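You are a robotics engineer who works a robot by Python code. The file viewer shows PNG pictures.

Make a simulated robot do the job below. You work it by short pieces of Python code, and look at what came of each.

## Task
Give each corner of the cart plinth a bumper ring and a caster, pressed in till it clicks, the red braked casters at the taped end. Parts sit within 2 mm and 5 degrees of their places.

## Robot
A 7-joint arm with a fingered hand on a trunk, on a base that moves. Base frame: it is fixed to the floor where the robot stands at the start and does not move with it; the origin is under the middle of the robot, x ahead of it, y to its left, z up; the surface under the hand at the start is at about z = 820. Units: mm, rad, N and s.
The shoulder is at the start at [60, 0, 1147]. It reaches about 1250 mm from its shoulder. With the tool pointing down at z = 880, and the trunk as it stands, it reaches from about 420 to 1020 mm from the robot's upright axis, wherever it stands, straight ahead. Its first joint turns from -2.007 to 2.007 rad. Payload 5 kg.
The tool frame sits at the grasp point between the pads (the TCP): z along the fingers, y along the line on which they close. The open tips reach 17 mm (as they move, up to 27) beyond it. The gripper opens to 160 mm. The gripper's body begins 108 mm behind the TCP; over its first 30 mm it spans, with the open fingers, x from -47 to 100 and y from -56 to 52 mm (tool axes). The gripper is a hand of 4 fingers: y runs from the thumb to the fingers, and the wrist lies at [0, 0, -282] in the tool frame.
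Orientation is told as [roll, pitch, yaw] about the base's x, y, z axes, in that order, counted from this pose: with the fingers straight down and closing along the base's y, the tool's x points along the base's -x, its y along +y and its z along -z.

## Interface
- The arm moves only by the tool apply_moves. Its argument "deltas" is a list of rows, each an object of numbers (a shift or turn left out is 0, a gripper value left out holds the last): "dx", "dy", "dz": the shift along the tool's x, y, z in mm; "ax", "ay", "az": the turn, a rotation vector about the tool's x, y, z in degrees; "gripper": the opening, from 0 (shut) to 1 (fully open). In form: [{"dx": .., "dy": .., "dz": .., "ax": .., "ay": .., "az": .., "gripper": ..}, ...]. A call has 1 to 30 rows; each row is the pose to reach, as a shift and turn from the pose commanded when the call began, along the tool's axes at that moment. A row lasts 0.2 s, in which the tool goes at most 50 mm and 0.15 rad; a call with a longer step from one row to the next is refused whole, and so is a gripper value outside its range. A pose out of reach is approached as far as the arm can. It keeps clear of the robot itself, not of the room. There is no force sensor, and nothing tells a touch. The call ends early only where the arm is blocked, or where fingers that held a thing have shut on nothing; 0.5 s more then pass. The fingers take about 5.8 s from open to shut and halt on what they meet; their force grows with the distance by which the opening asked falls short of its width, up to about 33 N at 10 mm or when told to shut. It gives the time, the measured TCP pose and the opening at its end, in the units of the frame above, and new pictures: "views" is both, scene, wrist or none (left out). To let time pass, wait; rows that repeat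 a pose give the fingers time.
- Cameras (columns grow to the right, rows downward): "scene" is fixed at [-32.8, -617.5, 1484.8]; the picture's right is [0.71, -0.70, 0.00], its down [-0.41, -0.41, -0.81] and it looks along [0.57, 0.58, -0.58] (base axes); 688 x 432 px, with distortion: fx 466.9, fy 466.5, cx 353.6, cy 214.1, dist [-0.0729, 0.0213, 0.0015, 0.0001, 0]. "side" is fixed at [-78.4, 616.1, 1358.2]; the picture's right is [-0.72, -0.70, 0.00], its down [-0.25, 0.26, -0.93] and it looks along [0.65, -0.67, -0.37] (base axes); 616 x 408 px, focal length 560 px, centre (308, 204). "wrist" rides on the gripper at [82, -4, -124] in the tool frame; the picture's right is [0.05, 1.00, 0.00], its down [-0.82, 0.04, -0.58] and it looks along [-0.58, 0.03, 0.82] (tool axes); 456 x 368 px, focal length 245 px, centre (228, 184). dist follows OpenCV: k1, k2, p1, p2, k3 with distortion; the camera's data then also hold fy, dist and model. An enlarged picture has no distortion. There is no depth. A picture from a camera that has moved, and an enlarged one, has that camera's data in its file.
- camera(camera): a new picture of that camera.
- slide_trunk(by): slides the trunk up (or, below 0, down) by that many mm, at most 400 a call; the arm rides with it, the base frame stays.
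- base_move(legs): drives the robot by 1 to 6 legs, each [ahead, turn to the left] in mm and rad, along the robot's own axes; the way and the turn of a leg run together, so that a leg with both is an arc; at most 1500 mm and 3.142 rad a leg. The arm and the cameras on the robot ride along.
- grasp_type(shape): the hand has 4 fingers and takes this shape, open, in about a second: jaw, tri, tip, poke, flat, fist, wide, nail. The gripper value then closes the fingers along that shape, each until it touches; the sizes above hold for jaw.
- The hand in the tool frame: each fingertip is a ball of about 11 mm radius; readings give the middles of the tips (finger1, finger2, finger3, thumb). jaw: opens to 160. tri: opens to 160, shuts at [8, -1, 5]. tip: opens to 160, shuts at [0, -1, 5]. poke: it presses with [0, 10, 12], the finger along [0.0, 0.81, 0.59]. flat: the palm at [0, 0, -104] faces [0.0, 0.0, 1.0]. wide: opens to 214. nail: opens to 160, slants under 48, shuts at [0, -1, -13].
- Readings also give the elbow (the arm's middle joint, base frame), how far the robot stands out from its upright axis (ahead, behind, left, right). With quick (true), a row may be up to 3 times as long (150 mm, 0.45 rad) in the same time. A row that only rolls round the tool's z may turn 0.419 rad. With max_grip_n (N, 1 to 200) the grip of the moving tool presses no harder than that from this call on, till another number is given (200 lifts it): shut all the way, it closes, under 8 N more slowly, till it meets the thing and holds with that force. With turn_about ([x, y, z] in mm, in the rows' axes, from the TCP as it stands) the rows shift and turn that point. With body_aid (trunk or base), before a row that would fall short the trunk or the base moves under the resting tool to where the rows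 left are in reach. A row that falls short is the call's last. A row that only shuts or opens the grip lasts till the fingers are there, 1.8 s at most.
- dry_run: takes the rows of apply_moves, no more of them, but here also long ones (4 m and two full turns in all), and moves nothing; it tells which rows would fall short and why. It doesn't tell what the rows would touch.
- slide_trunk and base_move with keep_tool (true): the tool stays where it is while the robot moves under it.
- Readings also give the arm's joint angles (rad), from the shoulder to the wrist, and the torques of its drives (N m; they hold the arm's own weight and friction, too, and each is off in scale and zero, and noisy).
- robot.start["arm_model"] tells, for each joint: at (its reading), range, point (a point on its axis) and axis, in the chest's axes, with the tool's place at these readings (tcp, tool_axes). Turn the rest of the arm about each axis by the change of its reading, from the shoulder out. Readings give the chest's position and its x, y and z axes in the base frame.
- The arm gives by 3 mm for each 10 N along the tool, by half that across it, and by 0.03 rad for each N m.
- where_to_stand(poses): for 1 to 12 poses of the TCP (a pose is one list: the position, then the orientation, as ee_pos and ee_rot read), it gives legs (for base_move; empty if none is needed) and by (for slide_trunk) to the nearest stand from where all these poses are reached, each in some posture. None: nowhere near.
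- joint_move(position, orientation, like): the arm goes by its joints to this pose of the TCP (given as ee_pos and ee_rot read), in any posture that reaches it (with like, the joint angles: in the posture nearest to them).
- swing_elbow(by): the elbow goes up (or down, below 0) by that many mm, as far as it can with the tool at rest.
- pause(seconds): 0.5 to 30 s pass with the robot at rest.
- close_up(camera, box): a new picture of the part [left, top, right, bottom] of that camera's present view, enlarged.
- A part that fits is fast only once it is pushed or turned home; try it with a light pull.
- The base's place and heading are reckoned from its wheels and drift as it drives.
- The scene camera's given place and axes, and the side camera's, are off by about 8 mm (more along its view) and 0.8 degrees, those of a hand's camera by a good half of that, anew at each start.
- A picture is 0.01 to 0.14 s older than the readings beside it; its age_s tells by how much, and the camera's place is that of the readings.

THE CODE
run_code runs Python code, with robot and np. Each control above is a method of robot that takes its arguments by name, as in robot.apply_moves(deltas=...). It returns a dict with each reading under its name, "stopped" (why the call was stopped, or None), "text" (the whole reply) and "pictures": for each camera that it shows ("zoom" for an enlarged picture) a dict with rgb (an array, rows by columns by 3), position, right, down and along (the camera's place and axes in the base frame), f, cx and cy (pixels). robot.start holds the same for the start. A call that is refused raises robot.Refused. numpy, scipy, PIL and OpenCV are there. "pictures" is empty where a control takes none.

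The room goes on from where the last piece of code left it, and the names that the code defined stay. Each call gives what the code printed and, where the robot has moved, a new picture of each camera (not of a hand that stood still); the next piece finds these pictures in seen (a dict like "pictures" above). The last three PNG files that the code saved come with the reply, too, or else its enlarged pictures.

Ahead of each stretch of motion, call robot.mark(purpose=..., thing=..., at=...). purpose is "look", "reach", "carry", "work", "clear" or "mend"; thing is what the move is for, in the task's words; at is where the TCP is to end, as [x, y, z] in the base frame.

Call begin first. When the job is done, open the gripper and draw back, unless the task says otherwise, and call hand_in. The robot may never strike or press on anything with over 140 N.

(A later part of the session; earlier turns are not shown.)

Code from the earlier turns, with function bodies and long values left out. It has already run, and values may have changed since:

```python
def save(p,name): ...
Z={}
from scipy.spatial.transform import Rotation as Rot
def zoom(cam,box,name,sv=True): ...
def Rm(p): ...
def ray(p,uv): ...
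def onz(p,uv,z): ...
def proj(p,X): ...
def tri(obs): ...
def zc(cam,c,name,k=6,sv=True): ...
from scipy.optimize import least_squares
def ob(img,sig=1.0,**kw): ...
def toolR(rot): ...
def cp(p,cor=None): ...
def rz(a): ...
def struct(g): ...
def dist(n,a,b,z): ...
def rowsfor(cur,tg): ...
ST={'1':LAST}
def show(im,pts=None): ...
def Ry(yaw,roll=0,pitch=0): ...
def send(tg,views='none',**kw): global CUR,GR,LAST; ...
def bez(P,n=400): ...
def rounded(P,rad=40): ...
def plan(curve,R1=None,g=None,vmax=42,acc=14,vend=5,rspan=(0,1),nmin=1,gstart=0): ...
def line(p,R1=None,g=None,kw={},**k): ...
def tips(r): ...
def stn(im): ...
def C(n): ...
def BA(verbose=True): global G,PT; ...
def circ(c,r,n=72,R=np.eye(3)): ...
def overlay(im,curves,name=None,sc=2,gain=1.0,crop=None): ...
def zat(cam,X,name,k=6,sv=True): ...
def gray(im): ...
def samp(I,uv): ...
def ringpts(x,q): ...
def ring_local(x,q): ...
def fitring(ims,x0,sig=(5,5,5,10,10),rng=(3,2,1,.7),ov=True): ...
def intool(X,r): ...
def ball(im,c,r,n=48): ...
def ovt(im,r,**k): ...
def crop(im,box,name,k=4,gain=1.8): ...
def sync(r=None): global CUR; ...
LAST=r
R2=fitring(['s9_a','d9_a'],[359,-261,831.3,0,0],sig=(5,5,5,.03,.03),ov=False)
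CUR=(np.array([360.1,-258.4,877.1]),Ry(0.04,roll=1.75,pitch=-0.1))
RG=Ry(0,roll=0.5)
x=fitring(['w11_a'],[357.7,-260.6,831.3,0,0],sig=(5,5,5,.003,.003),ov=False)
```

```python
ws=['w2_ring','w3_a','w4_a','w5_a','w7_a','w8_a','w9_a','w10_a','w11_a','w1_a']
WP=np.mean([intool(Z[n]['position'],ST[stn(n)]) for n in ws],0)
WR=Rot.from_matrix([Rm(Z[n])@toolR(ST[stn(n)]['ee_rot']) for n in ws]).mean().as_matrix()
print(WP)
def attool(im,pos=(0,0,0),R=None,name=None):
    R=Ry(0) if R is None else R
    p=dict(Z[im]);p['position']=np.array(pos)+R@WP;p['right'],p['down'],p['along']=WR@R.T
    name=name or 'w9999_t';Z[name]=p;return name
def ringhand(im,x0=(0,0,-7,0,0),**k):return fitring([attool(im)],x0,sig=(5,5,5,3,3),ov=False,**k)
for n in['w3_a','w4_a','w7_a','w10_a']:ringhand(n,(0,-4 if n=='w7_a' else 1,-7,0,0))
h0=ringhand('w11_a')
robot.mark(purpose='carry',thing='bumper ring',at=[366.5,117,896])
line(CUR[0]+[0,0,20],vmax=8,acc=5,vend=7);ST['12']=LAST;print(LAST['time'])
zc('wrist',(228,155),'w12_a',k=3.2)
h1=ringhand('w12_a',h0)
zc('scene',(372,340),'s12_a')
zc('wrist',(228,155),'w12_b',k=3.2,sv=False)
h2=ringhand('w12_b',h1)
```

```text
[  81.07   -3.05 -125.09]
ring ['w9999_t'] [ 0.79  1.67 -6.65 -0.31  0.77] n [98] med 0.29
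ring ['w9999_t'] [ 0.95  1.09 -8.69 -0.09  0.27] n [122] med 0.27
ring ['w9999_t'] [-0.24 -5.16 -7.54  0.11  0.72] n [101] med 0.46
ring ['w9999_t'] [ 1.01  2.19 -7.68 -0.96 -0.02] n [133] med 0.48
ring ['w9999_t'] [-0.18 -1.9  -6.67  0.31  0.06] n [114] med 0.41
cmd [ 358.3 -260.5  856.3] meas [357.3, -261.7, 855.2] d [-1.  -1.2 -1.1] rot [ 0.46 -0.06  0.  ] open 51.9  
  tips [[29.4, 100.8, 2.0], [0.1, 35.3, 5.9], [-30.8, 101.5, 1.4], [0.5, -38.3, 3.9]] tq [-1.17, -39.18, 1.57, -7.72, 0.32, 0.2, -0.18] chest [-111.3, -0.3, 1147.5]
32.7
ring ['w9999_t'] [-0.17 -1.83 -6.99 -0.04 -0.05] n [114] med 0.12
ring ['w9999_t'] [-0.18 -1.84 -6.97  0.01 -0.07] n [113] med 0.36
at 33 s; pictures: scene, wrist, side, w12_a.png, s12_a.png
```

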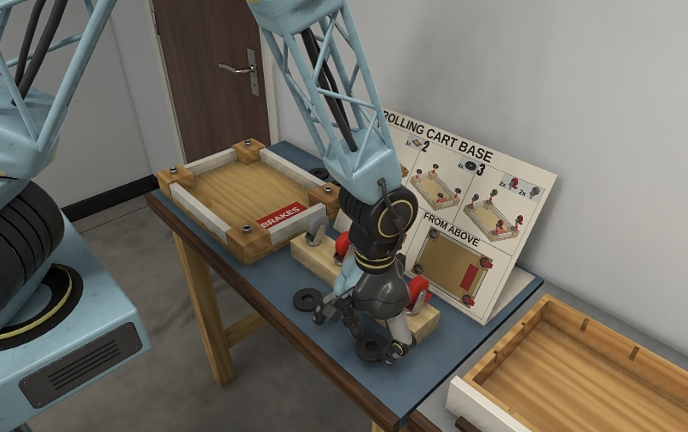

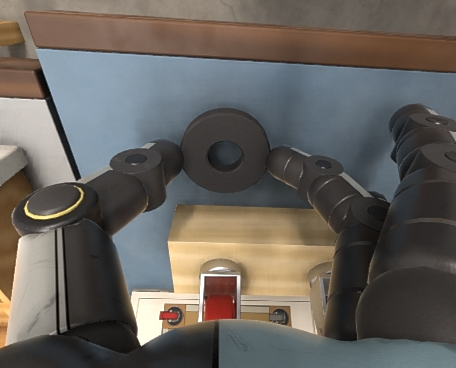

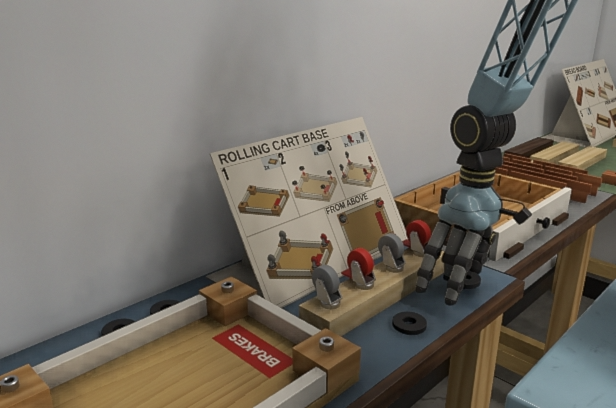

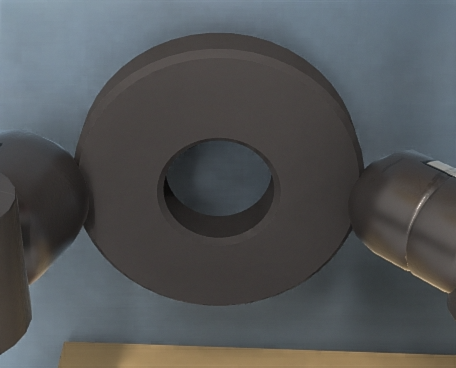

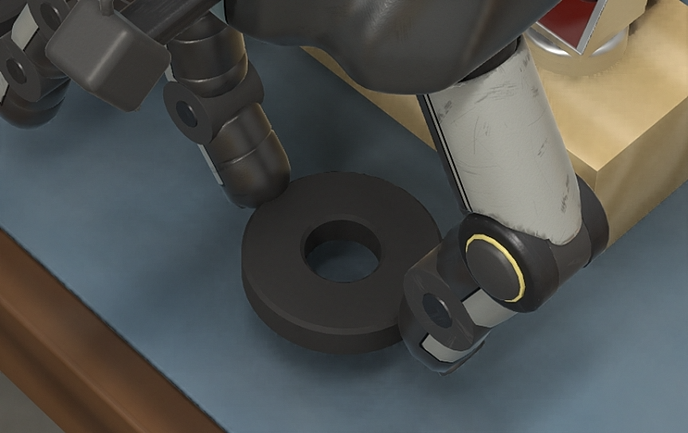

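```python
print(robot.camera(camera='wrist')['text'])
CUR=(CUR[0]+[-0.6,-0.9,-0.6],CUR[1])
s=PT['NRs'];print(s)
RP=Ry(0)
p=s-[h2[0],h2[1],0]
tg=plan(rounded([CUR[0],[358,-225,885],[360,-20,925],[p[0],p[1],928],[p[0],p[1],913]],rad=[25,60,15]),RP,vmax=36,acc=7,vend=3)
print(len(tg))
send(tg);ST['13']=LAST;print(LAST['time'])
zc('wrist',(228,140),'w13_a',k=2.6);zc('scene',(246,228),'s13_a');zc('side',(327,345),'d13_a')
h3=ringhand('w13_a',h2)
```

```text
taken
[366.52 116.77 890.3 ]
16
cmd [366.7  118.61 913.  ] meas [365.6, 118.4, 912.7] d [-1.1  -0.21 -0.3 ] rot [ 0.06  0.11 -0.23] open 51.9  
  tips [[29.4, 100.8, 2.0], [0.1, 35.3, 5.9], [-30.4, 99.4, 1.9], [0.5, -38.3, 3.9]] tq [-2.03, -33.13, 1.45, -7.75, 0.21, -0.04, -0.16] chest [-109.9, -0.6, 1147.5]
36.2
ring ['w9999_t'] [-0.09 -1.75 -7.28 -0.4  -0.12] n [114] med 0.16
at 36 s; pictures: scene, wrist, side, w13_a.png, s13_a.png, d13_a.png
```

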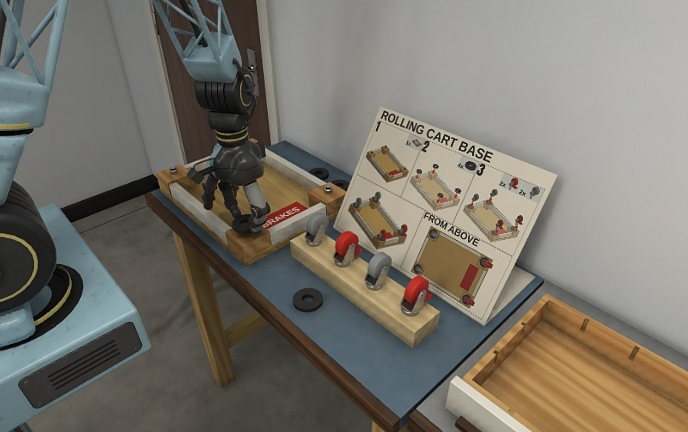

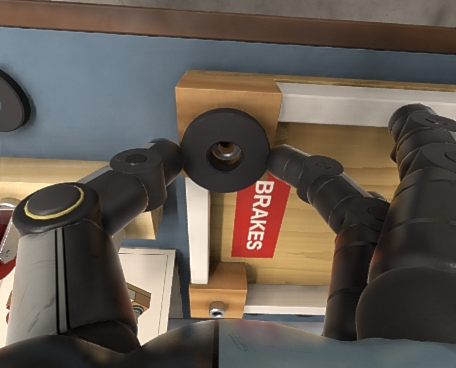

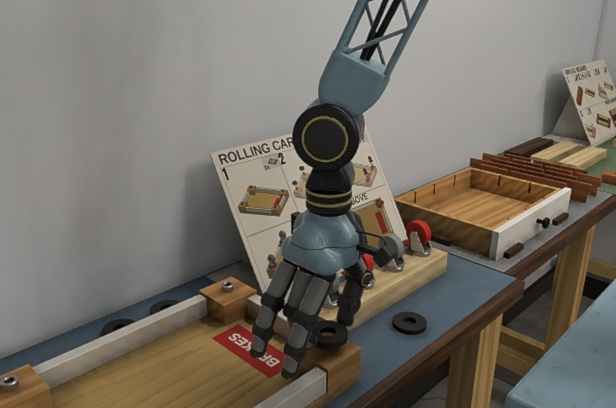

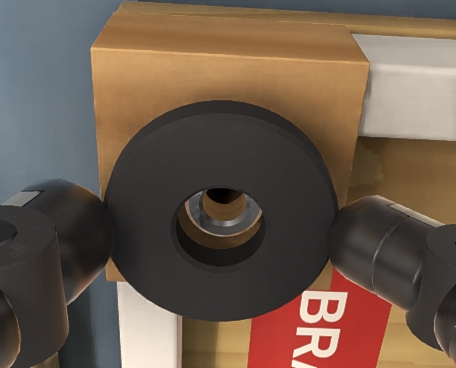

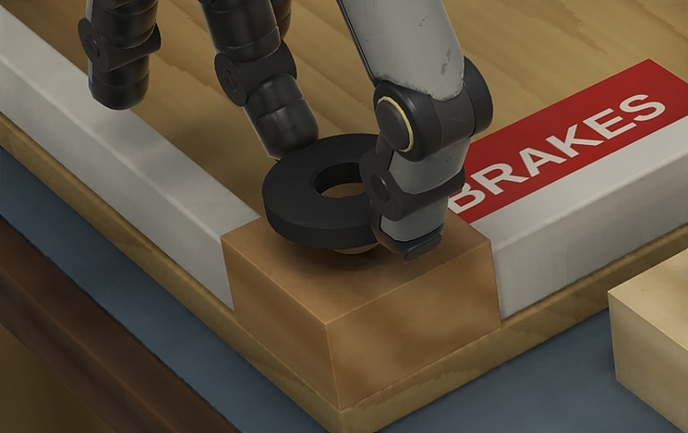

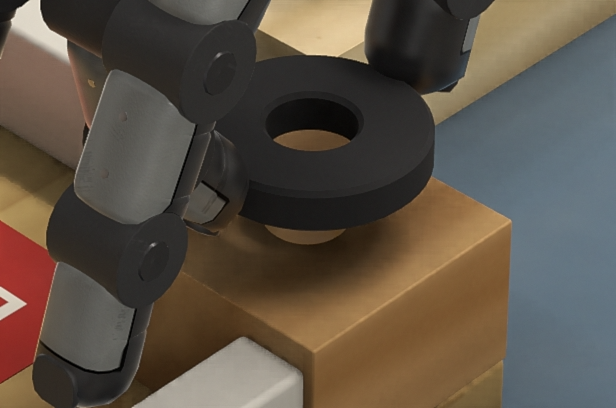

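```python
def handpos(im,pts,R=None,r=None):
    r=r or LAST;R=CUR[1] if R is None else R
    def f(x):
        q=C(attool(im,x[:3],Rot.from_rotvec(np.radians(x[3:])).as_matrix()@R))
        return np.r_[(proj(q,np.array([PT[k] for k in pts]))-np.array(list(pts.values()))).ravel(),x[3:]/0.12,(x[:3]-r['ee_pos'])/2]
    s=least_squares(f,np.r_[r['ee_pos'],0,0,0]);print('hand',s.x,'res',s.fun[:2*len(pts)]);return s.x
hp=handpos('w13_a',dict(NRmm=(90.5,47.5),NRmp=(370,62),NRpm=(106,281)))
print('wrist: ring-socket',hp[:3]+h3[:3]-PT['NRs'])
x=fitring(['s13_a','d13_a'],[*(hp[:3]+h3[:3]),0,0],sig=(5,5,5,.1,.1),ov=False);print('fixed: ring-socket',x[:3]-PT['NRs'])
```

```text
hand [366.27 117.74 912.71   0.02   0.02  -0.07] res [-0.4  -0.45  0.35  1.03  0.02 -0.67]
wrist: ring-socket [-0.35 -0.77 15.13]
ring ['s13_a', 'd13_a'] [365.72 116.14 906.09  -0.46  -0.01] n [67, 92] med 0.53
fixed: ring-socket [-0.8  -0.63 15.79]
at 36 s; pictures: none, as the robot has not moved
```

```python
p=CUR[0]+[0.7,0.7,0];p[2]=896.2
robot.mark(purpose='carry',thing='bumper ring',at=p.tolist())
send([([p[0],p[1],z],RP,None) for z in(910.5,907.5,904,900.5,897.7,896.2)])
zc('wrist',(228,150),'w14_a',k=2.6);h=ringhand('w14_a',h3)
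if abs(h[2]-h3[2])<2 and abs(h[3])<4 and abs(h[4])<4:
    robot.mark(purpose='clear',thing='bumper ring',at=p.tolist())
    send([(CUR[0],RP,68/160)])
zc('scene',(246,228),'s14_a');zc('side',(327,345),'d14_a')
```

```text
cmd [367.4  119.31 896.2 ] meas [367.5, 117.6, 895.6] d [ 0.1  -1.71 -0.6 ] rot [ 0.06  0.11 -0.23] open 52.2  
  tips [[29.4, 100.8, 2.0], [0.1, 35.3, 5.9], [-30.4, 99.4, 1.9], [0.5, -38.3, 3.9]] tq [-1.9, -34.21, 0.97, -7.84, 0.22, 0.04, -0.11] chest [-109.7, -0.5, 1147.5]
ring ['w9999_t'] [-0.15 -1.71 -7.07 -0.27 -0.01] n [90] med 0.21
cmd [367.4  119.31 896.2 ] meas [367.5, 117.4, 895.6] d [ 0.1  -1.91 -0.6 ] rot [ 0.06  0.   -0.23] open 67.7  
  tips [[29.6, 123.1, -13.7], [0.0, 44.9, 6.0], [-30.4, 121.6, -13.2], [0.4, -46.6, 3.8]] tq [-1.52, -34.14, 0.72, -7.98, 0.13, -0.03, -0.12] chest [-109.8, -0.6, 1147.5]
at 39 s; pictures: scene, wrist, side, w14_a.png, s14_a.png, d14_a.png
```

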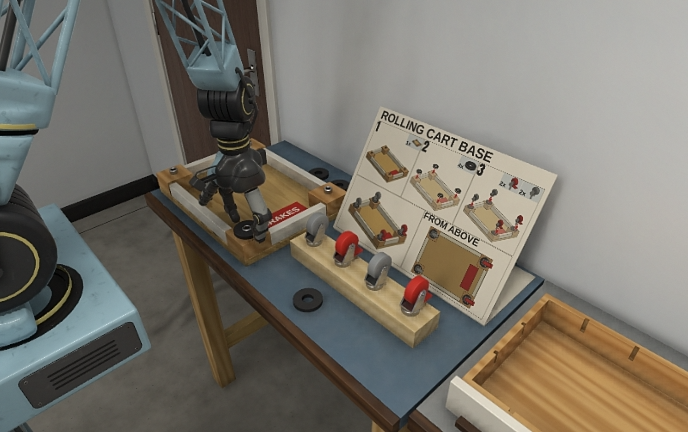

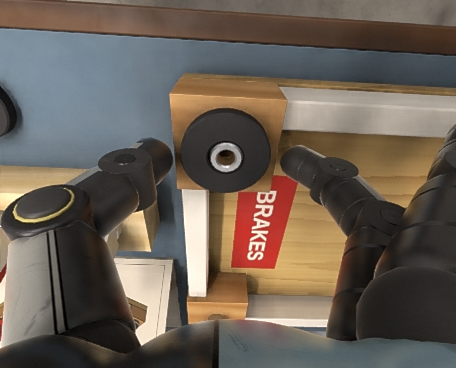

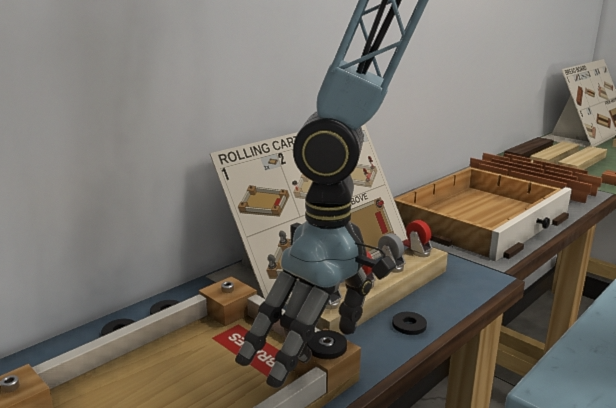

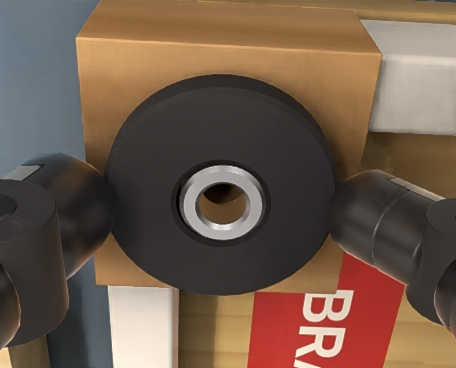

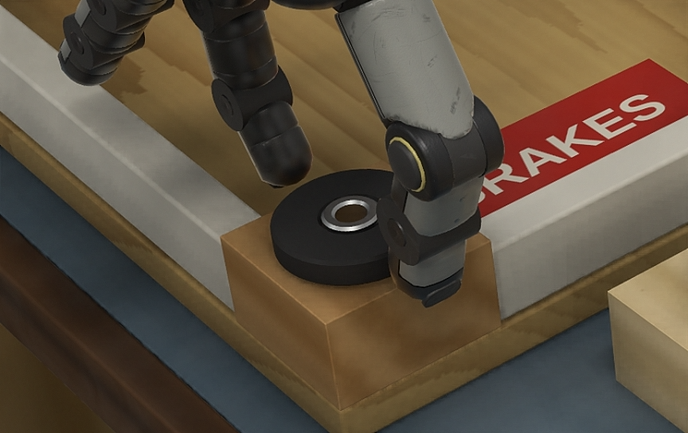

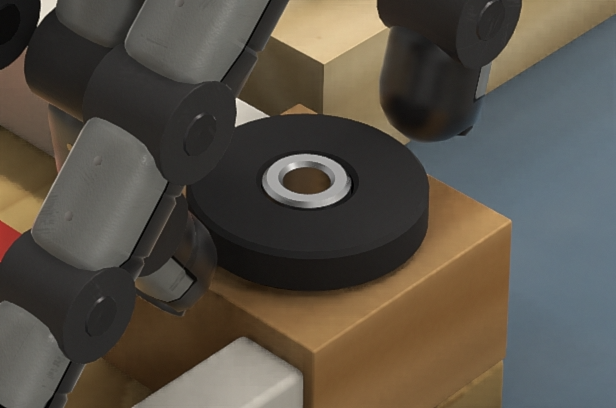

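```python
CUR=(CUR[0]+[-0.3,-0.9,-0.4],Ry(-0.15))
R1=fitring(['s_r1','d_r12'],[*PT['r1'],0,0],sig=(5,5,5,.03,.03),ov=False)
p=np.array([R1[0],R1[1]+0.5,835.6])
robot.mark(purpose='reach',thing='bumper ring',at=[p[0],p[1],838])
tg=plan(rounded([CUR[0],CUR[0]+[0,0,36],[p[0],p[1],925],p],rad=[18,45]),RG,g=68/160,vmax=36,acc=10,vend=2)
print(len(tg));send(tg)
print({k:v for k,v in tips(LAST).items() if k in('f2','th')})
zc('wrist',(228,155),'w15_a',k=3.2,sv=False);h=ringhand('w15_a')
if abs(h[0])<2 and abs(h[1])<4 and h[2]>-7.6:
    send([(CUR[0],RG,0)],max_grip_n=5)
    print({k:v for k,v in tips(LAST).items() if k in('f2','th')},LAST['time'])
zc('wrist',(228,155),'w15_b',k=3.2);h0=ringhand('w15_b',h)
```

```text
ring ['s_r1', 'd_r12'] [360.37 -87.85 831.47   0.    -0.01] n [127, 64] med 0.46
13
cmd [360.37 -87.35 835.6 ] meas [360.1, -87.0, 837.6] d [-0.27  0.35  2.  ] rot [ 0.29 -0.11 -0.06] open 68.0  
  tips [[30.1, 125.1, -14.8], [0.0, 44.9, 6.0], [-30.4, 121.6, -13.2], [0.4, -46.6, 3.8]] tq [-1.67, -30.78, 0.22, -4.94, 0.1, 0.2, -0.07] chest [-110.3, -0.5, 1147.7]
{'f2': array([360.16, -42.07, 831.82]), 'th': array([ 359.66, -133.58,  833.57])}
ring ['w9999_t'] [ 0.52 -0.09 -6.72 -0.2  -0.15] n [129] med 0.42
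cmd [360.37 -87.35 835.6 ] meas [361.2, -87.0, 838.3] d [0.83 0.35 2.7 ] rot [ 0.    0.06 -0.23] open 53.0  
  tips [[30.3, 115.6, -6.7], [0.1, 35.1, 5.9], [-30.2, 113.9, -5.3], [-0.1, -40.1, 4.3]] tq [-1.56, -31.71, 0.62, -4.28, 0.41, -0.1, -0.12] chest [-110.1, -0.7, 1147.5]
{'f2': array([361.23, -51.9 , 832.4 ]), 'th': array([ 361.14, -127.1 ,  834.  ])} 44.5
ring ['w9999_t'] [ 0.45 -1.71 -6.64  0.23  0.21] n [111] med 0.44
at 45 s; pictures: scene, wrist, side, w15_b.png
```

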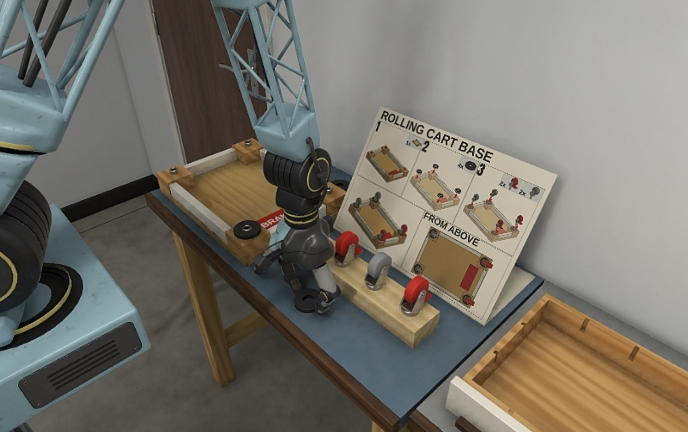

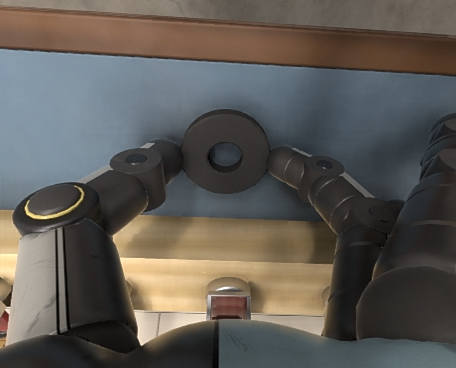

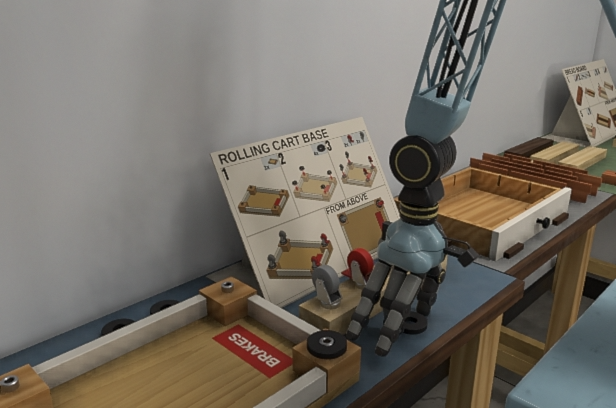

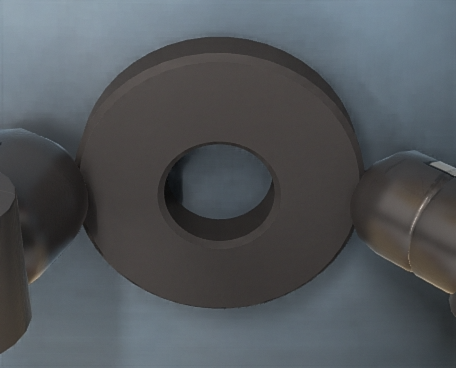

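```python
def carry_ring(sock,h,R=RP,zt=930):
    global CUR
    s=PT[sock];off=R@Ry(0).T@np.array([h[0],h[1],0]);p=s-off
    robot.mark(purpose='carry',thing='bumper ring',at=[p[0],p[1],896])
    c0=CUR;first=[(c0[0]+[0,0,d],c0[1],None) for d in(5,13,22)]
    a=first[-1][0]
    tg=first+plan(rounded([a,[a[0],a[1],zt+2],[p[0],p[1],zt],[p[0],p[1],913]],rad=[38,17]),R,vmax=36,acc=8,vend=3)
    print(len(tg));return send(tg)
carry_ring('NLs',h0);ST['16']=LAST
zc('wrist',(228,140),'w16_a',k=2.6);zc('scene',(174,172),'s16_a')
h3=ringhand('w16_a',h0);show('w16_a')
```

```text
25
cmd [370.44 468.16 913.  ] meas [369.5, 468.5, 913.9] d [-0.94  0.34  0.9 ] rot [ 0.4   0.06 -0.06] open 51.6  
  tips [[30.0, 100.1, 2.1], [0.1, 35.1, 5.9], [-30.4, 104.9, 0.4], [0.0, -38.5, 4.1]] tq [-2.52, -48.16, 2.16, -11.27, 0.08, 0.11, -0.16] chest [-109.7, -0.3, 1147.5]
ring ['w9999_t'] [ 0.6  -1.2  -7.41 -0.41 -0.13] n [114] med 0.16
w16_a {'NLs': [215.8, 202.1], 'NLpp': [321.5, 288.5], 'NLmp': [360.5, 61.9], 'NLmm': [81.7, 46.6], 'NLpm': [99.3, 279.4]}
at 50 s; pictures: scene, wrist, side, w16_a.png, s16_a.png
```

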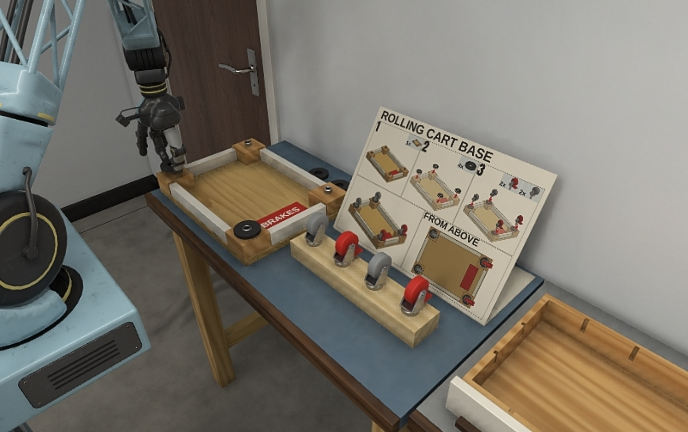

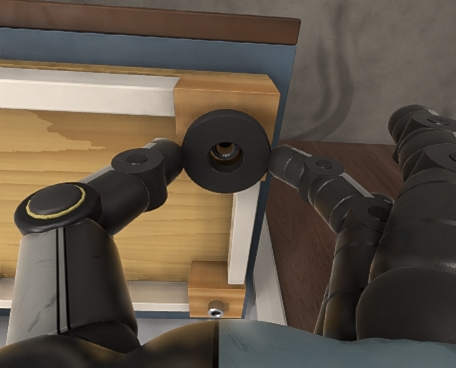

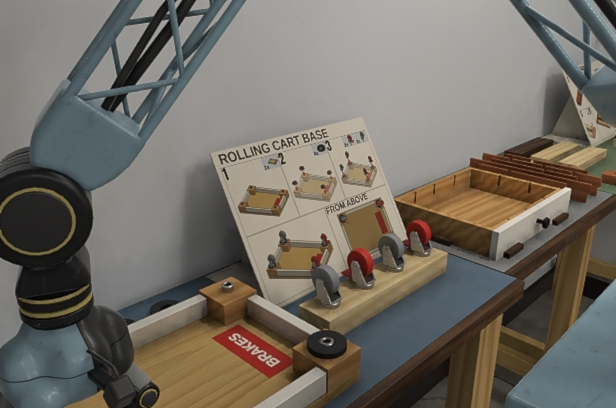

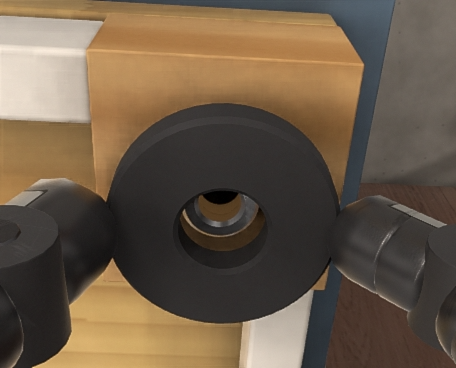

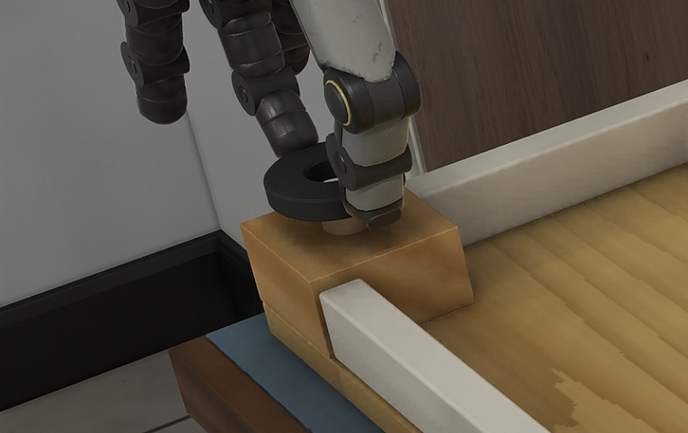

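```python
pts=dict(NLmm=(86.5,50),NLmp=(363.5,64),NLpm=(103.5,281),NLpp=(324.5,290.5))
hp=handpos('w16_a',pts,R=toolR(LAST['ee_rot']))
e=hp[:3]+h3[:3]-PT['NLs'];print('wrist: ring-socket',e)
ob('w16_a',**pts);ob('w13_a',NRmm=(90.5,47.5),NRmp=(370,62),NRpm=(106,281))
zc('wrist',(217,290),'w16_b',k=4);show('w16_b')
for n,uv,z in[('table far right corner',('sheet_above',(679,291)),821),('table far left',('plinth',(447,48)),821)]:print(n,onz(C(uv[0]),uv[1],z))
```

```text
hand [369.74 468.34 913.97   0.     0.02  -0.05] res [-0.11 -0.26  0.49  0.83 -0.42 -0.01 -0.06 -0.68]
wrist: ring-socket [-0.56  0.69 16.26]
w16_b {'FLs': [220.6, 279.4], 'FLpp': [321.2, 296.1], 'FLmp': [340.7, 182.4], 'FLmm': [107.8, 177.1], 'FLpm': [116.6, 292.4]}
table far right corner [ 753.17 -382.66  821.  ]
table far left [762.79 512.52 821.  ]
at 50 s; pictures: w16_b.png
```

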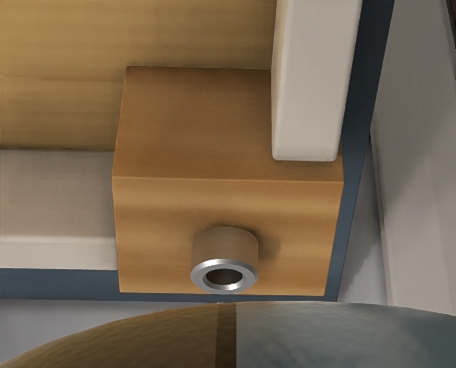

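```python
ob('w16_b',FLs=(224,276.5),FLpp=(324.5,295.5),FLmp=(343.5,181.5),FLmm=(111.5,176.5),FLpm=(120,292.5))
def place_ring(d,h3,tag,R=RP):
    p=CUR[0]+[d[0],d[1],0];z0=p[2];p[2]=z0+d[2]
    robot.mark(purpose='carry',thing='bumper ring',at=p.tolist())
    send([([p[0],p[1],z0+d[2]*u],R,None) for u in(.15,.33,.54,.75,.91,1)])
    zc('wrist',(228,150),'w%s_a'%tag,k=2.6);h=ringhand('w%s_a'%tag,h3)
    if abs(h[2]-h3[2])<2 and abs(h[3])<4 and abs(h[4])<4:
        robot.mark(purpose='clear',thing='bumper ring',at=p.tolist())
        send([(CUR[0],R,68/160)])
place_ring([0.3,-0.6,-17.4],h3,'17')
zc('scene',(174,172),'s17_a');zc('scene',(200,140),'s17_wall',k=2)
```

```text
cmd [370.74 467.56 895.6 ] meas [370.8, 468.5, 896.7] d [0.06 0.94 1.1 ] rot [ 0.4   0.   -0.06] open 51.3  
  tips [[30.0, 100.1, 2.1], [0.1, 35.1, 5.9], [-30.4, 104.9, 0.4], [0.0, -38.5, 4.1]] tq [-1.28, -48.69, 3.58, -10.57, 0.27, -0.13, -0.01] chest [-109.8, -0.4, 1147.5]
ring ['w9999_t'] [ 0.64 -0.93 -7.42 -0.35 -0.55] n [90] med 0.13
cmd [370.74 467.56 895.6 ] meas [370.8, 468.7, 896.6] d [0.06 1.14 1.  ] rot [ 0.4   0.   -0.06] open 67.7  
  tips [[29.9, 123.1, -14.3], [0.2, 44.0, 6.0], [-29.8, 123.5, -14.1], [-0.2, -47.3, 3.8]] tq [-1.49, -48.89, 3.58, -10.56, 0.1, -0.08, -0.13] chest [-109.8, -0.4, 1147.5]
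at 53 s; pictures: scene, wrist, side, w17_a.png, s17_a.png, s17_wall.png
```

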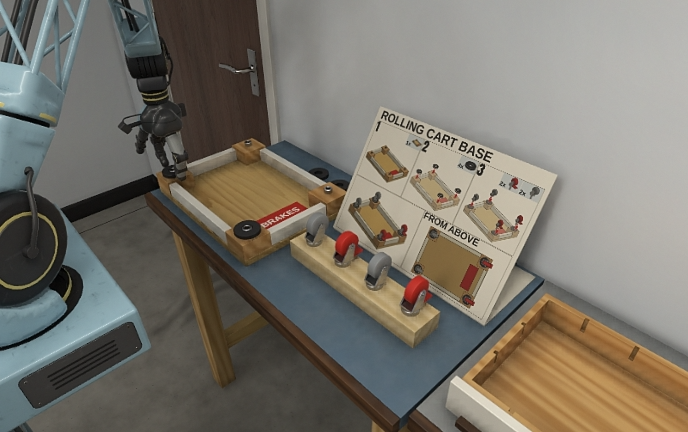

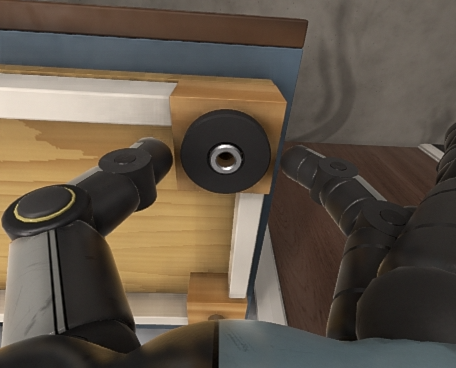

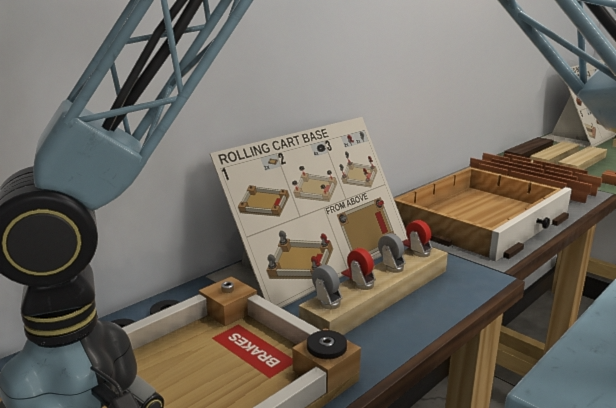

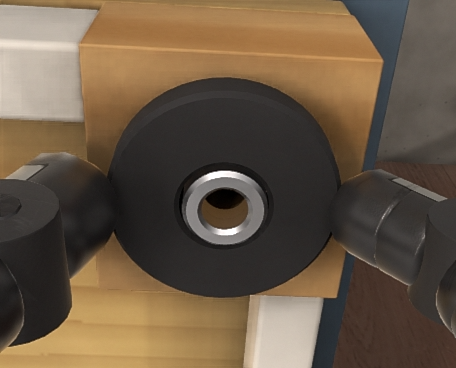

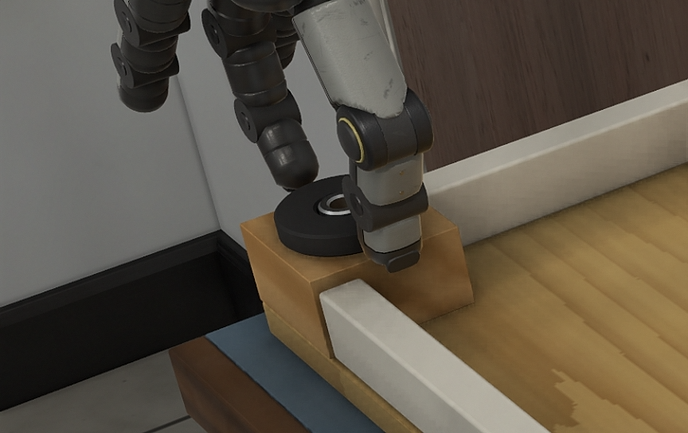

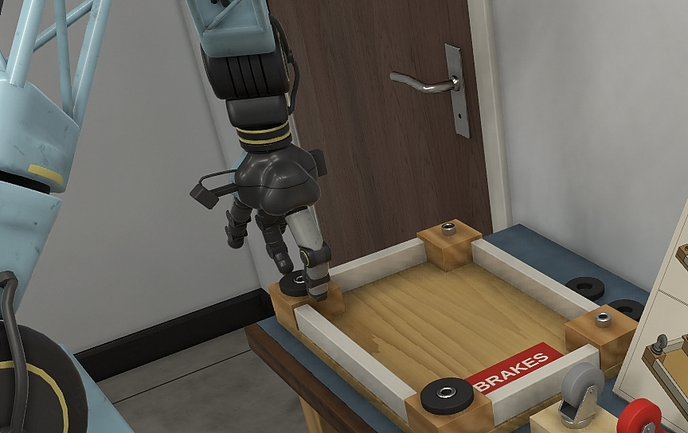

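```python
p=dict(seen['wrist']);p['cam']='wrist';print('door foot',onz(cp(p),(350,144),0),onz(cp(p),(415,146),0))
BA()
R3=fitring(['s_FR'],[*onz(C('s_FR'),(305,112),831.4),0,0],sig=(5,5,.02,.01,.01),rng=(1.5,1,.7),ov=False)
print(onz(C('s_FR'),(305,112),831.6),onz(C('s_FR'),(434,184.5),831.6),onz(C('side_far'),(122,224),831.6),onz(C('side_far'),(267,164),831.6))
print(PT['FRs'],PT['FLs'])
```

```text
door foot [ 784.   1064.08    0.  ] [ 782.72 1373.86    0.  ]
cost 55.69535075341477 {'scene': array([-0.65,  0.24,  0.23, -0.99, -1.57,  7.07]), 'side': array([-0.17, -0.26,  0.06, -2.42, -1.39, -6.78]), 'wrist': array([ 0.65,  0.11, -0.45, -0.99,  4.38, -0.81])}
{'0': array([-0.05, -0.  ,  0.01, -0.37, -0.49, -2.14]), '1': array([ 0.03, -0.04,  0.04,  0.06,  0.06,  0.22]), '2': array([ 0.04,  0.03,  0.02, -0.22,  0.22,  0.05]), '3': array([-0.05,  0.03, -0.  , -0.24, -0.38,  0.07]), '4': array([ 0.01, -0.03,  0.  ,  0.19,  0.04, -0.01]), '5': array([-0.02,  0.01, -0.09,  0.25,  0.08, -0.17]), '13': array([ 0.01, -0.03, -0.01,  0.2 ,  0.12,  0.37]), '16': array([ 0.03,  0.03, -0.  , -0.26, -0.09, -0.47])}
{'px': (483.85, 0.5), 'py': (290.43, 0.4), 'pa': (-0.76, 0.0), 'hx': (114.83, 0.1), 'hy': (175.05, 0.2), 'bx': (34.78, 0.1), 'by': (34.79, 0.1), 'zb': (878.11, 0.5), 'zs': (890.17, 0.5), 'zt': (821.28, 0.5), 'kx': (456.66, 0.4), 'ky': (-129.58, 0.4), 'ka': (-0.82, 0.1), 'khx': (34.94, 0.1), 'khy': (174.8, 0.2), 'kz': (862.5, 0.5), 'r1x': (359.96, 0.5), 'r1y': (-88.19, 0.5), 'r2x': (359.26, 0.5), 'r2y': (-320.45, 0.4), 'zr': (831.68, 0.5)}
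[('w5_b', 'FRs', [-0.7, 2.0])]
ring ['s_FR'] [693.92 266.35 831.4    0.    -0.  ] n [79] med 0.44
[694.04 266.49 831.6 ] [692.81 177.02 831.6 ] [697.16 265.07 831.6 ] [693.31 176.6  831.6 ]
[596.34 113.87 890.17] [601.   463.94 890.17]
at 53 s; pictures: none, as the robot has not moved
```

```python
p=np.array([694.3,266.5,872])
robot.mark(purpose='reach',thing='bumper ring',at=[p[0],p[1],838])
tg=plan(rounded([CUR[0],CUR[0]+[0,0,38],[p[0],p[1],930],p],rad=[18,32]),RG,g=67/160,vmax=40,acc=10,vend=6)
print(len(tg));send(tg);ST['18']=LAST
zc('wrist',(170,135),'w18_a',k=1.8)
def here(im):
    pos=0.65*np.array(LAST['ee_pos'])+0.35*(Z[im]['position']-toolR(LAST['ee_rot'])@WP);return attool(im,pos,toolR(LAST['ee_rot']))
R3=fitring([here('w18_a')],[694.3,266.4,831.4,0,0],sig=(5,5,5,.01,.01),ov=False)
R4=fitring([here('w18_a')],[693,177,831.4,0,0],sig=(5,5,5,.01,.01),ov=False)
```

```text
15
cmd [694.3 266.5 872. ] meas [693.7, 265.8, 871.9] d [-0.6 -0.7 -0.1] rot [0.52 0.11 0.11] open 67.7  
  tips [[29.4, 124.9, -15.3], [0.2, 44.0, 6.0], [-29.6, 124.7, -14.7], [-0.2, -47.3, 3.8]] tq [-1.96, -61.72, 3.7, -12.32, 0.31, 0.01, 0.03] chest [-109.8, -0.4, 1147.5]
ring ['w9999_t'] [694.38 266.79 831.47   0.     0.  ] n [116] med 0.32
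ring ['w9999_t'] [691.67 178.29 831.48   0.     0.  ] n [101] med 0.04
at 57 s; pictures: scene, wrist, side, w18_a.png
```

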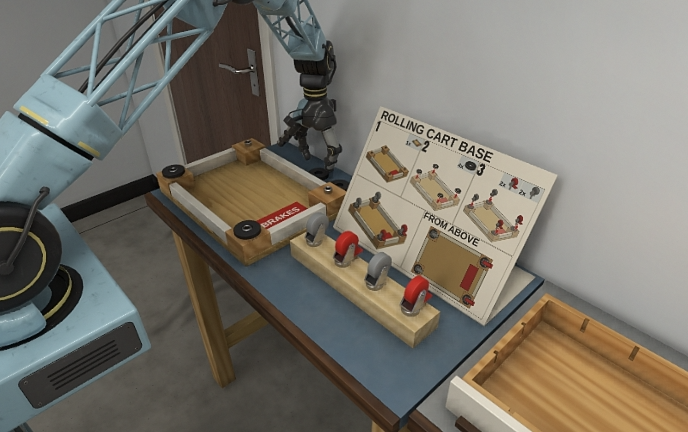

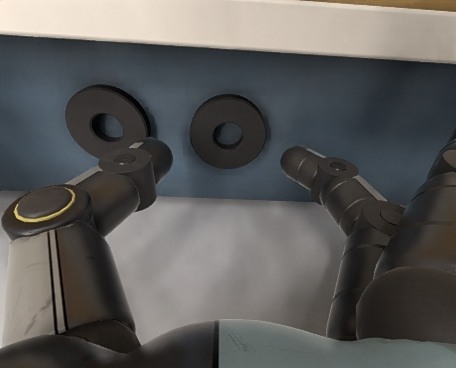

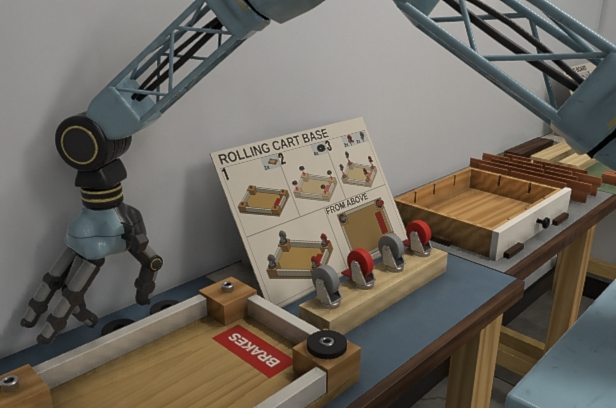

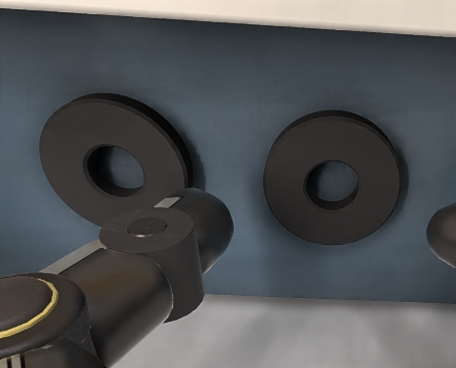

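```python
def pinch(tag,hy=0):
    print({k:v for k,v in tips(LAST).items() if k in('f2','th')})
    zc('wrist',(228,155),'w%s_a'%tag,k=3.2,sv=False);h=ringhand('w%s_a'%tag,(0,hy,-6.7,0,0))
    if abs(h[0])<2 and abs(h[1])<4.5 and h[2]>-7.6:
        send([(CUR[0],RG,0)],max_grip_n=5)
        print({k:v for k,v in tips(LAST).items() if k in('f2','th')},LAST['time'])
    zc('wrist',(228,155),'w%s_b'%tag,k=3.2);return ringhand('w%s_b'%tag,(h[0],-1.7,-6.7,0,0))
line([694.6,269.8,835.5],vmax=14,acc=7,vend=2)
h0=pinch('19',-2.5)
```

```text
cmd [694.6 269.8 835.5] meas [694.4, 269.9, 837.2] d [-0.2  0.1  1.7] rot [0.4 0.  0. ] open 67.8  
  tips [[29.4, 124.9, -15.3], [0.2, 44.0, 6.0], [-29.6, 124.7, -14.7], [-0.2, -47.3, 3.8]] tq [-1.23, -57.54, 3.64, -10.33, 0.31, -0.13, -0.08] chest [-110.1, -0.6, 1147.6]
{'f2': array([694.2 , 313.94, 831.51]), 'th': array([694.6 , 222.63, 833.07])}
ring ['w9999_t'] [-0.58 -3.6  -6.74 -0.09  0.11] n [114] med 0.4
cmd [694.6 269.8 835.5] meas [695.2, 269.2, 838.4] d [ 0.6 -0.6  2.9] rot [-0.06  0.    0.  ] open 53.5  
  tips [[30.5, 117.1, -8.3], [0.3, 34.2, 5.9], [-30.4, 115.6, -8.3], [-0.5, -41.2, 4.0]] tq [-2.73, -56.82, 4.08, -10.12, 0.6, -0.2, -0.04] chest [-110.1, -0.6, 1147.5]
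{'f2': array([694.9 , 303.39, 832.47]), 'th': array([695.7 , 228.  , 834.44])} 59.9
ring ['w9999_t'] [-0.38 -3.03 -6.58  0.36  0.19] n [111] med 0.41
at 60 s; pictures: scene, wrist, side, w19_b.png
```

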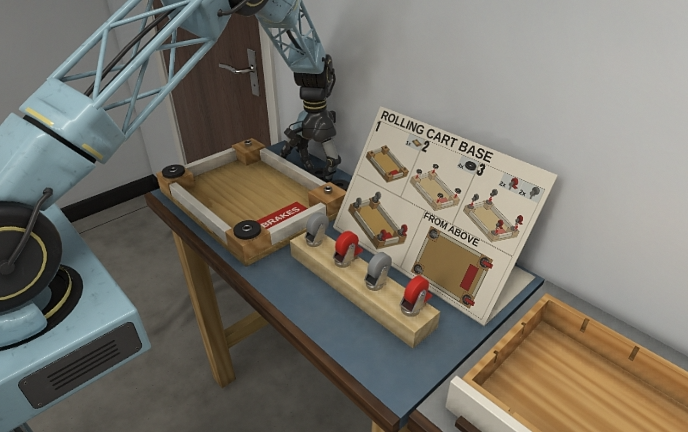

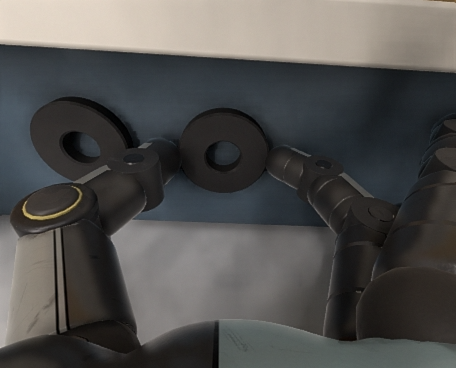

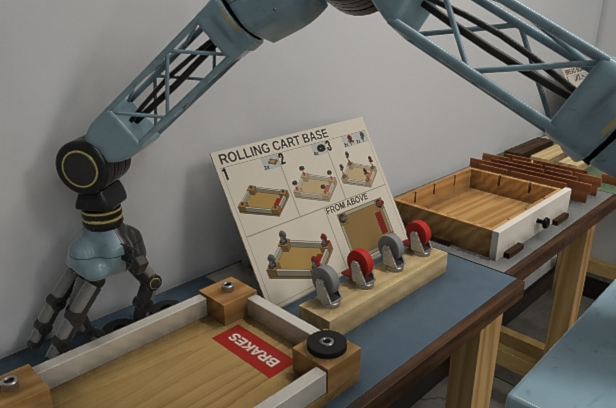

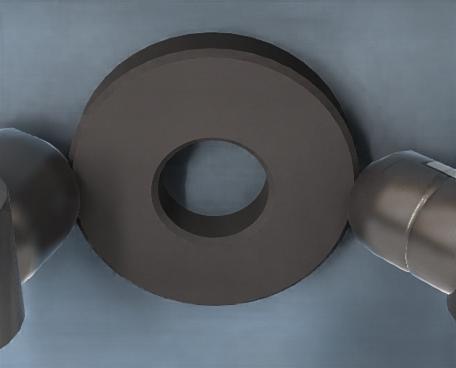

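```python
h0[1]=-2.2
carry_ring('FLs',h0);ST['20']=LAST
zc('wrist',(228,140),'w20_a',k=2.6);zc('scene',(248,142),'s20_a');zc('side',(30,370),'d20_a')
h3=ringhand('w20_a',h0);show('w20_a')
```

```text
16
cmd [601.38 466.14 913.  ] meas [601.7, 466.6, 914.0] d [0.32 0.46 1.  ] rot [0.34 0.11 0.06] open 52.2  
  tips [[29.8, 106.0, 0.0], [0.2, 35.1, 6.0], [-30.1, 100.7, 2.2], [-0.5, -41.2, 4.0]] tq [-1.23, -62.58, 3.72, -12.33, 0.18, -0.04, -0.15] chest [-109.8, -0.4, 1147.5]
ring ['w9999_t'] [-0.22 -2.47 -7.45 -0.46 -0.52] n [103] med 0.17
w20_a {'FLs': [214.2, 202.7], 'FLpp': [320.0, 289.7], 'FLmp': [359.4, 62.8], 'FLmm': [80.3, 46.6], 'FLpm': [97.6, 279.9]}
at 63 s; pictures: scene, wrist, side, w20_a.png, s20_a.png, d20_a.png
```

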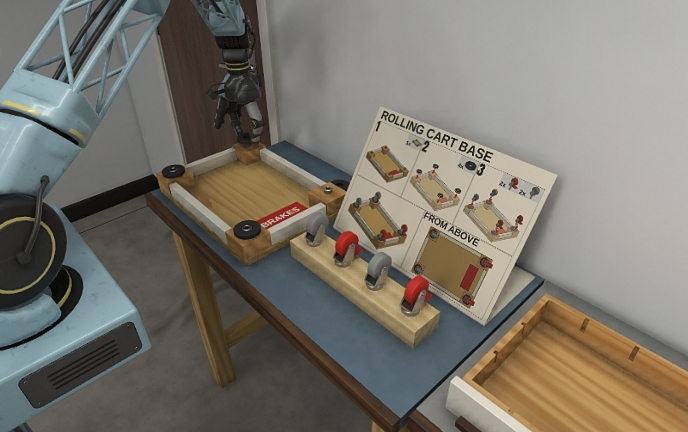

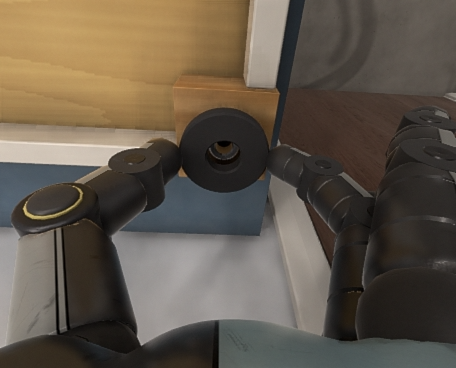

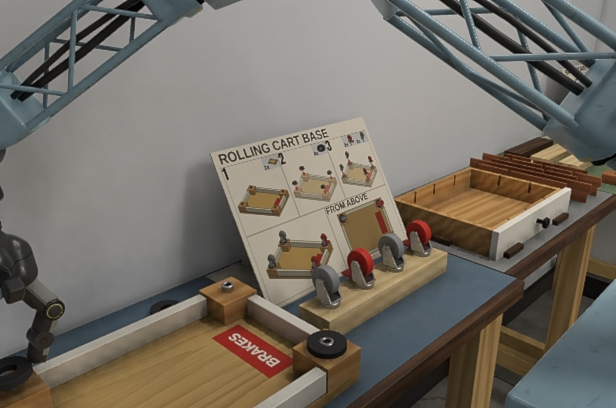

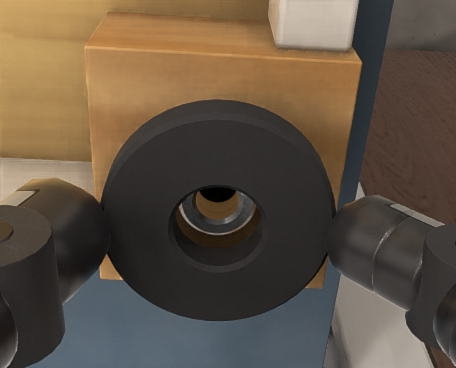

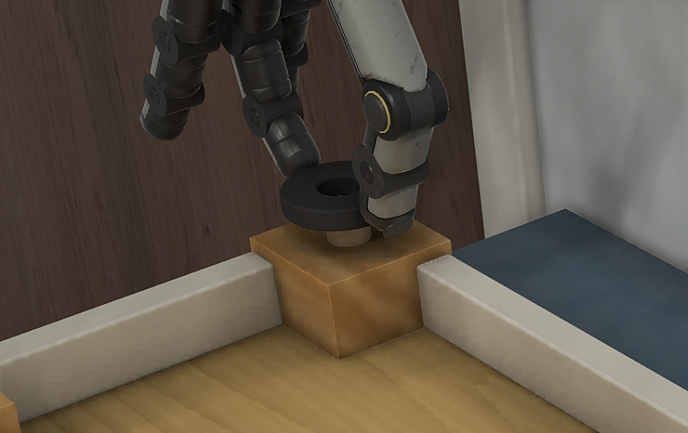

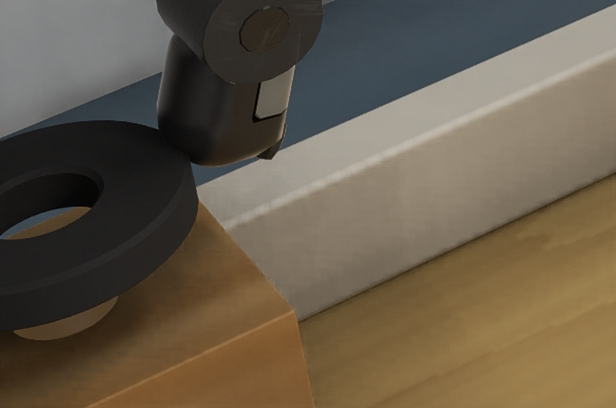

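```python
pts=dict(FLmm=(84,46),FLmp=(362,62),FLpm=(100.5,278),FLpp=(323,288))
hp=handpos('w20_a',pts,R=toolR(LAST['ee_rot']));ob('w20_a',**pts)
e=hp[:3]+h3[:3]-PT['FLs'];print('wrist: ring-socket',e)
if np.abs(e[:2]).max()<2.5:
    place_ring([-e[0]-0.5,-e[1],-e[2]-1.2],h3,'21')
zc('scene',(248,142),'s21_a');zc('side',(30,370),'d21_a')
```

```text
hand [600.56 466.57 914.22  -0.01  -0.    -0.01] res [ 0.12 -0.21  0.24 -0.18  0.2   0.47 -0.65 -0.05]
wrist: ring-socket [-0.65  0.16 16.6 ]
cmd [601.53 465.98 895.2 ] meas [601.1, 466.7, 896.2] d [-0.43  0.72  1.  ] rot [0.34 0.11 0.06] open 52.3  
  tips [[29.8, 106.0, 0.0], [0.2, 35.1, 6.0], [-30.1, 100.7, 2.2], [-0.5, -41.2, 4.0]] tq [-1.72, -61.31, 3.07, -12.54, 0.28, 0.0, -0.12] chest [-109.8, -0.4, 1147.5]
ring ['w9999_t'] [-0.26 -2.45 -7.39 -0.71 -0.7 ] n [94] med 0.22
cmd [601.53 465.98 895.2 ] meas [600.9, 466.7, 895.7] d [-0.63  0.72  0.5 ] rot [0.34 0.11 0.06] open 67.8  
  tips [[29.8, 119.6, -11.3], [0.6, 44.1, 6.8], [-29.7, 120.4, -11.4], [0.5, -47.4, 3.8]] tq [-1.82, -61.01, 4.02, -13.07, 0.23, 0.22, -0.1] chest [-109.8, -0.4, 1147.5]
at 66 s; pictures: scene, wrist, side, w21_a.png, s21_a.png, d21_a.png
```

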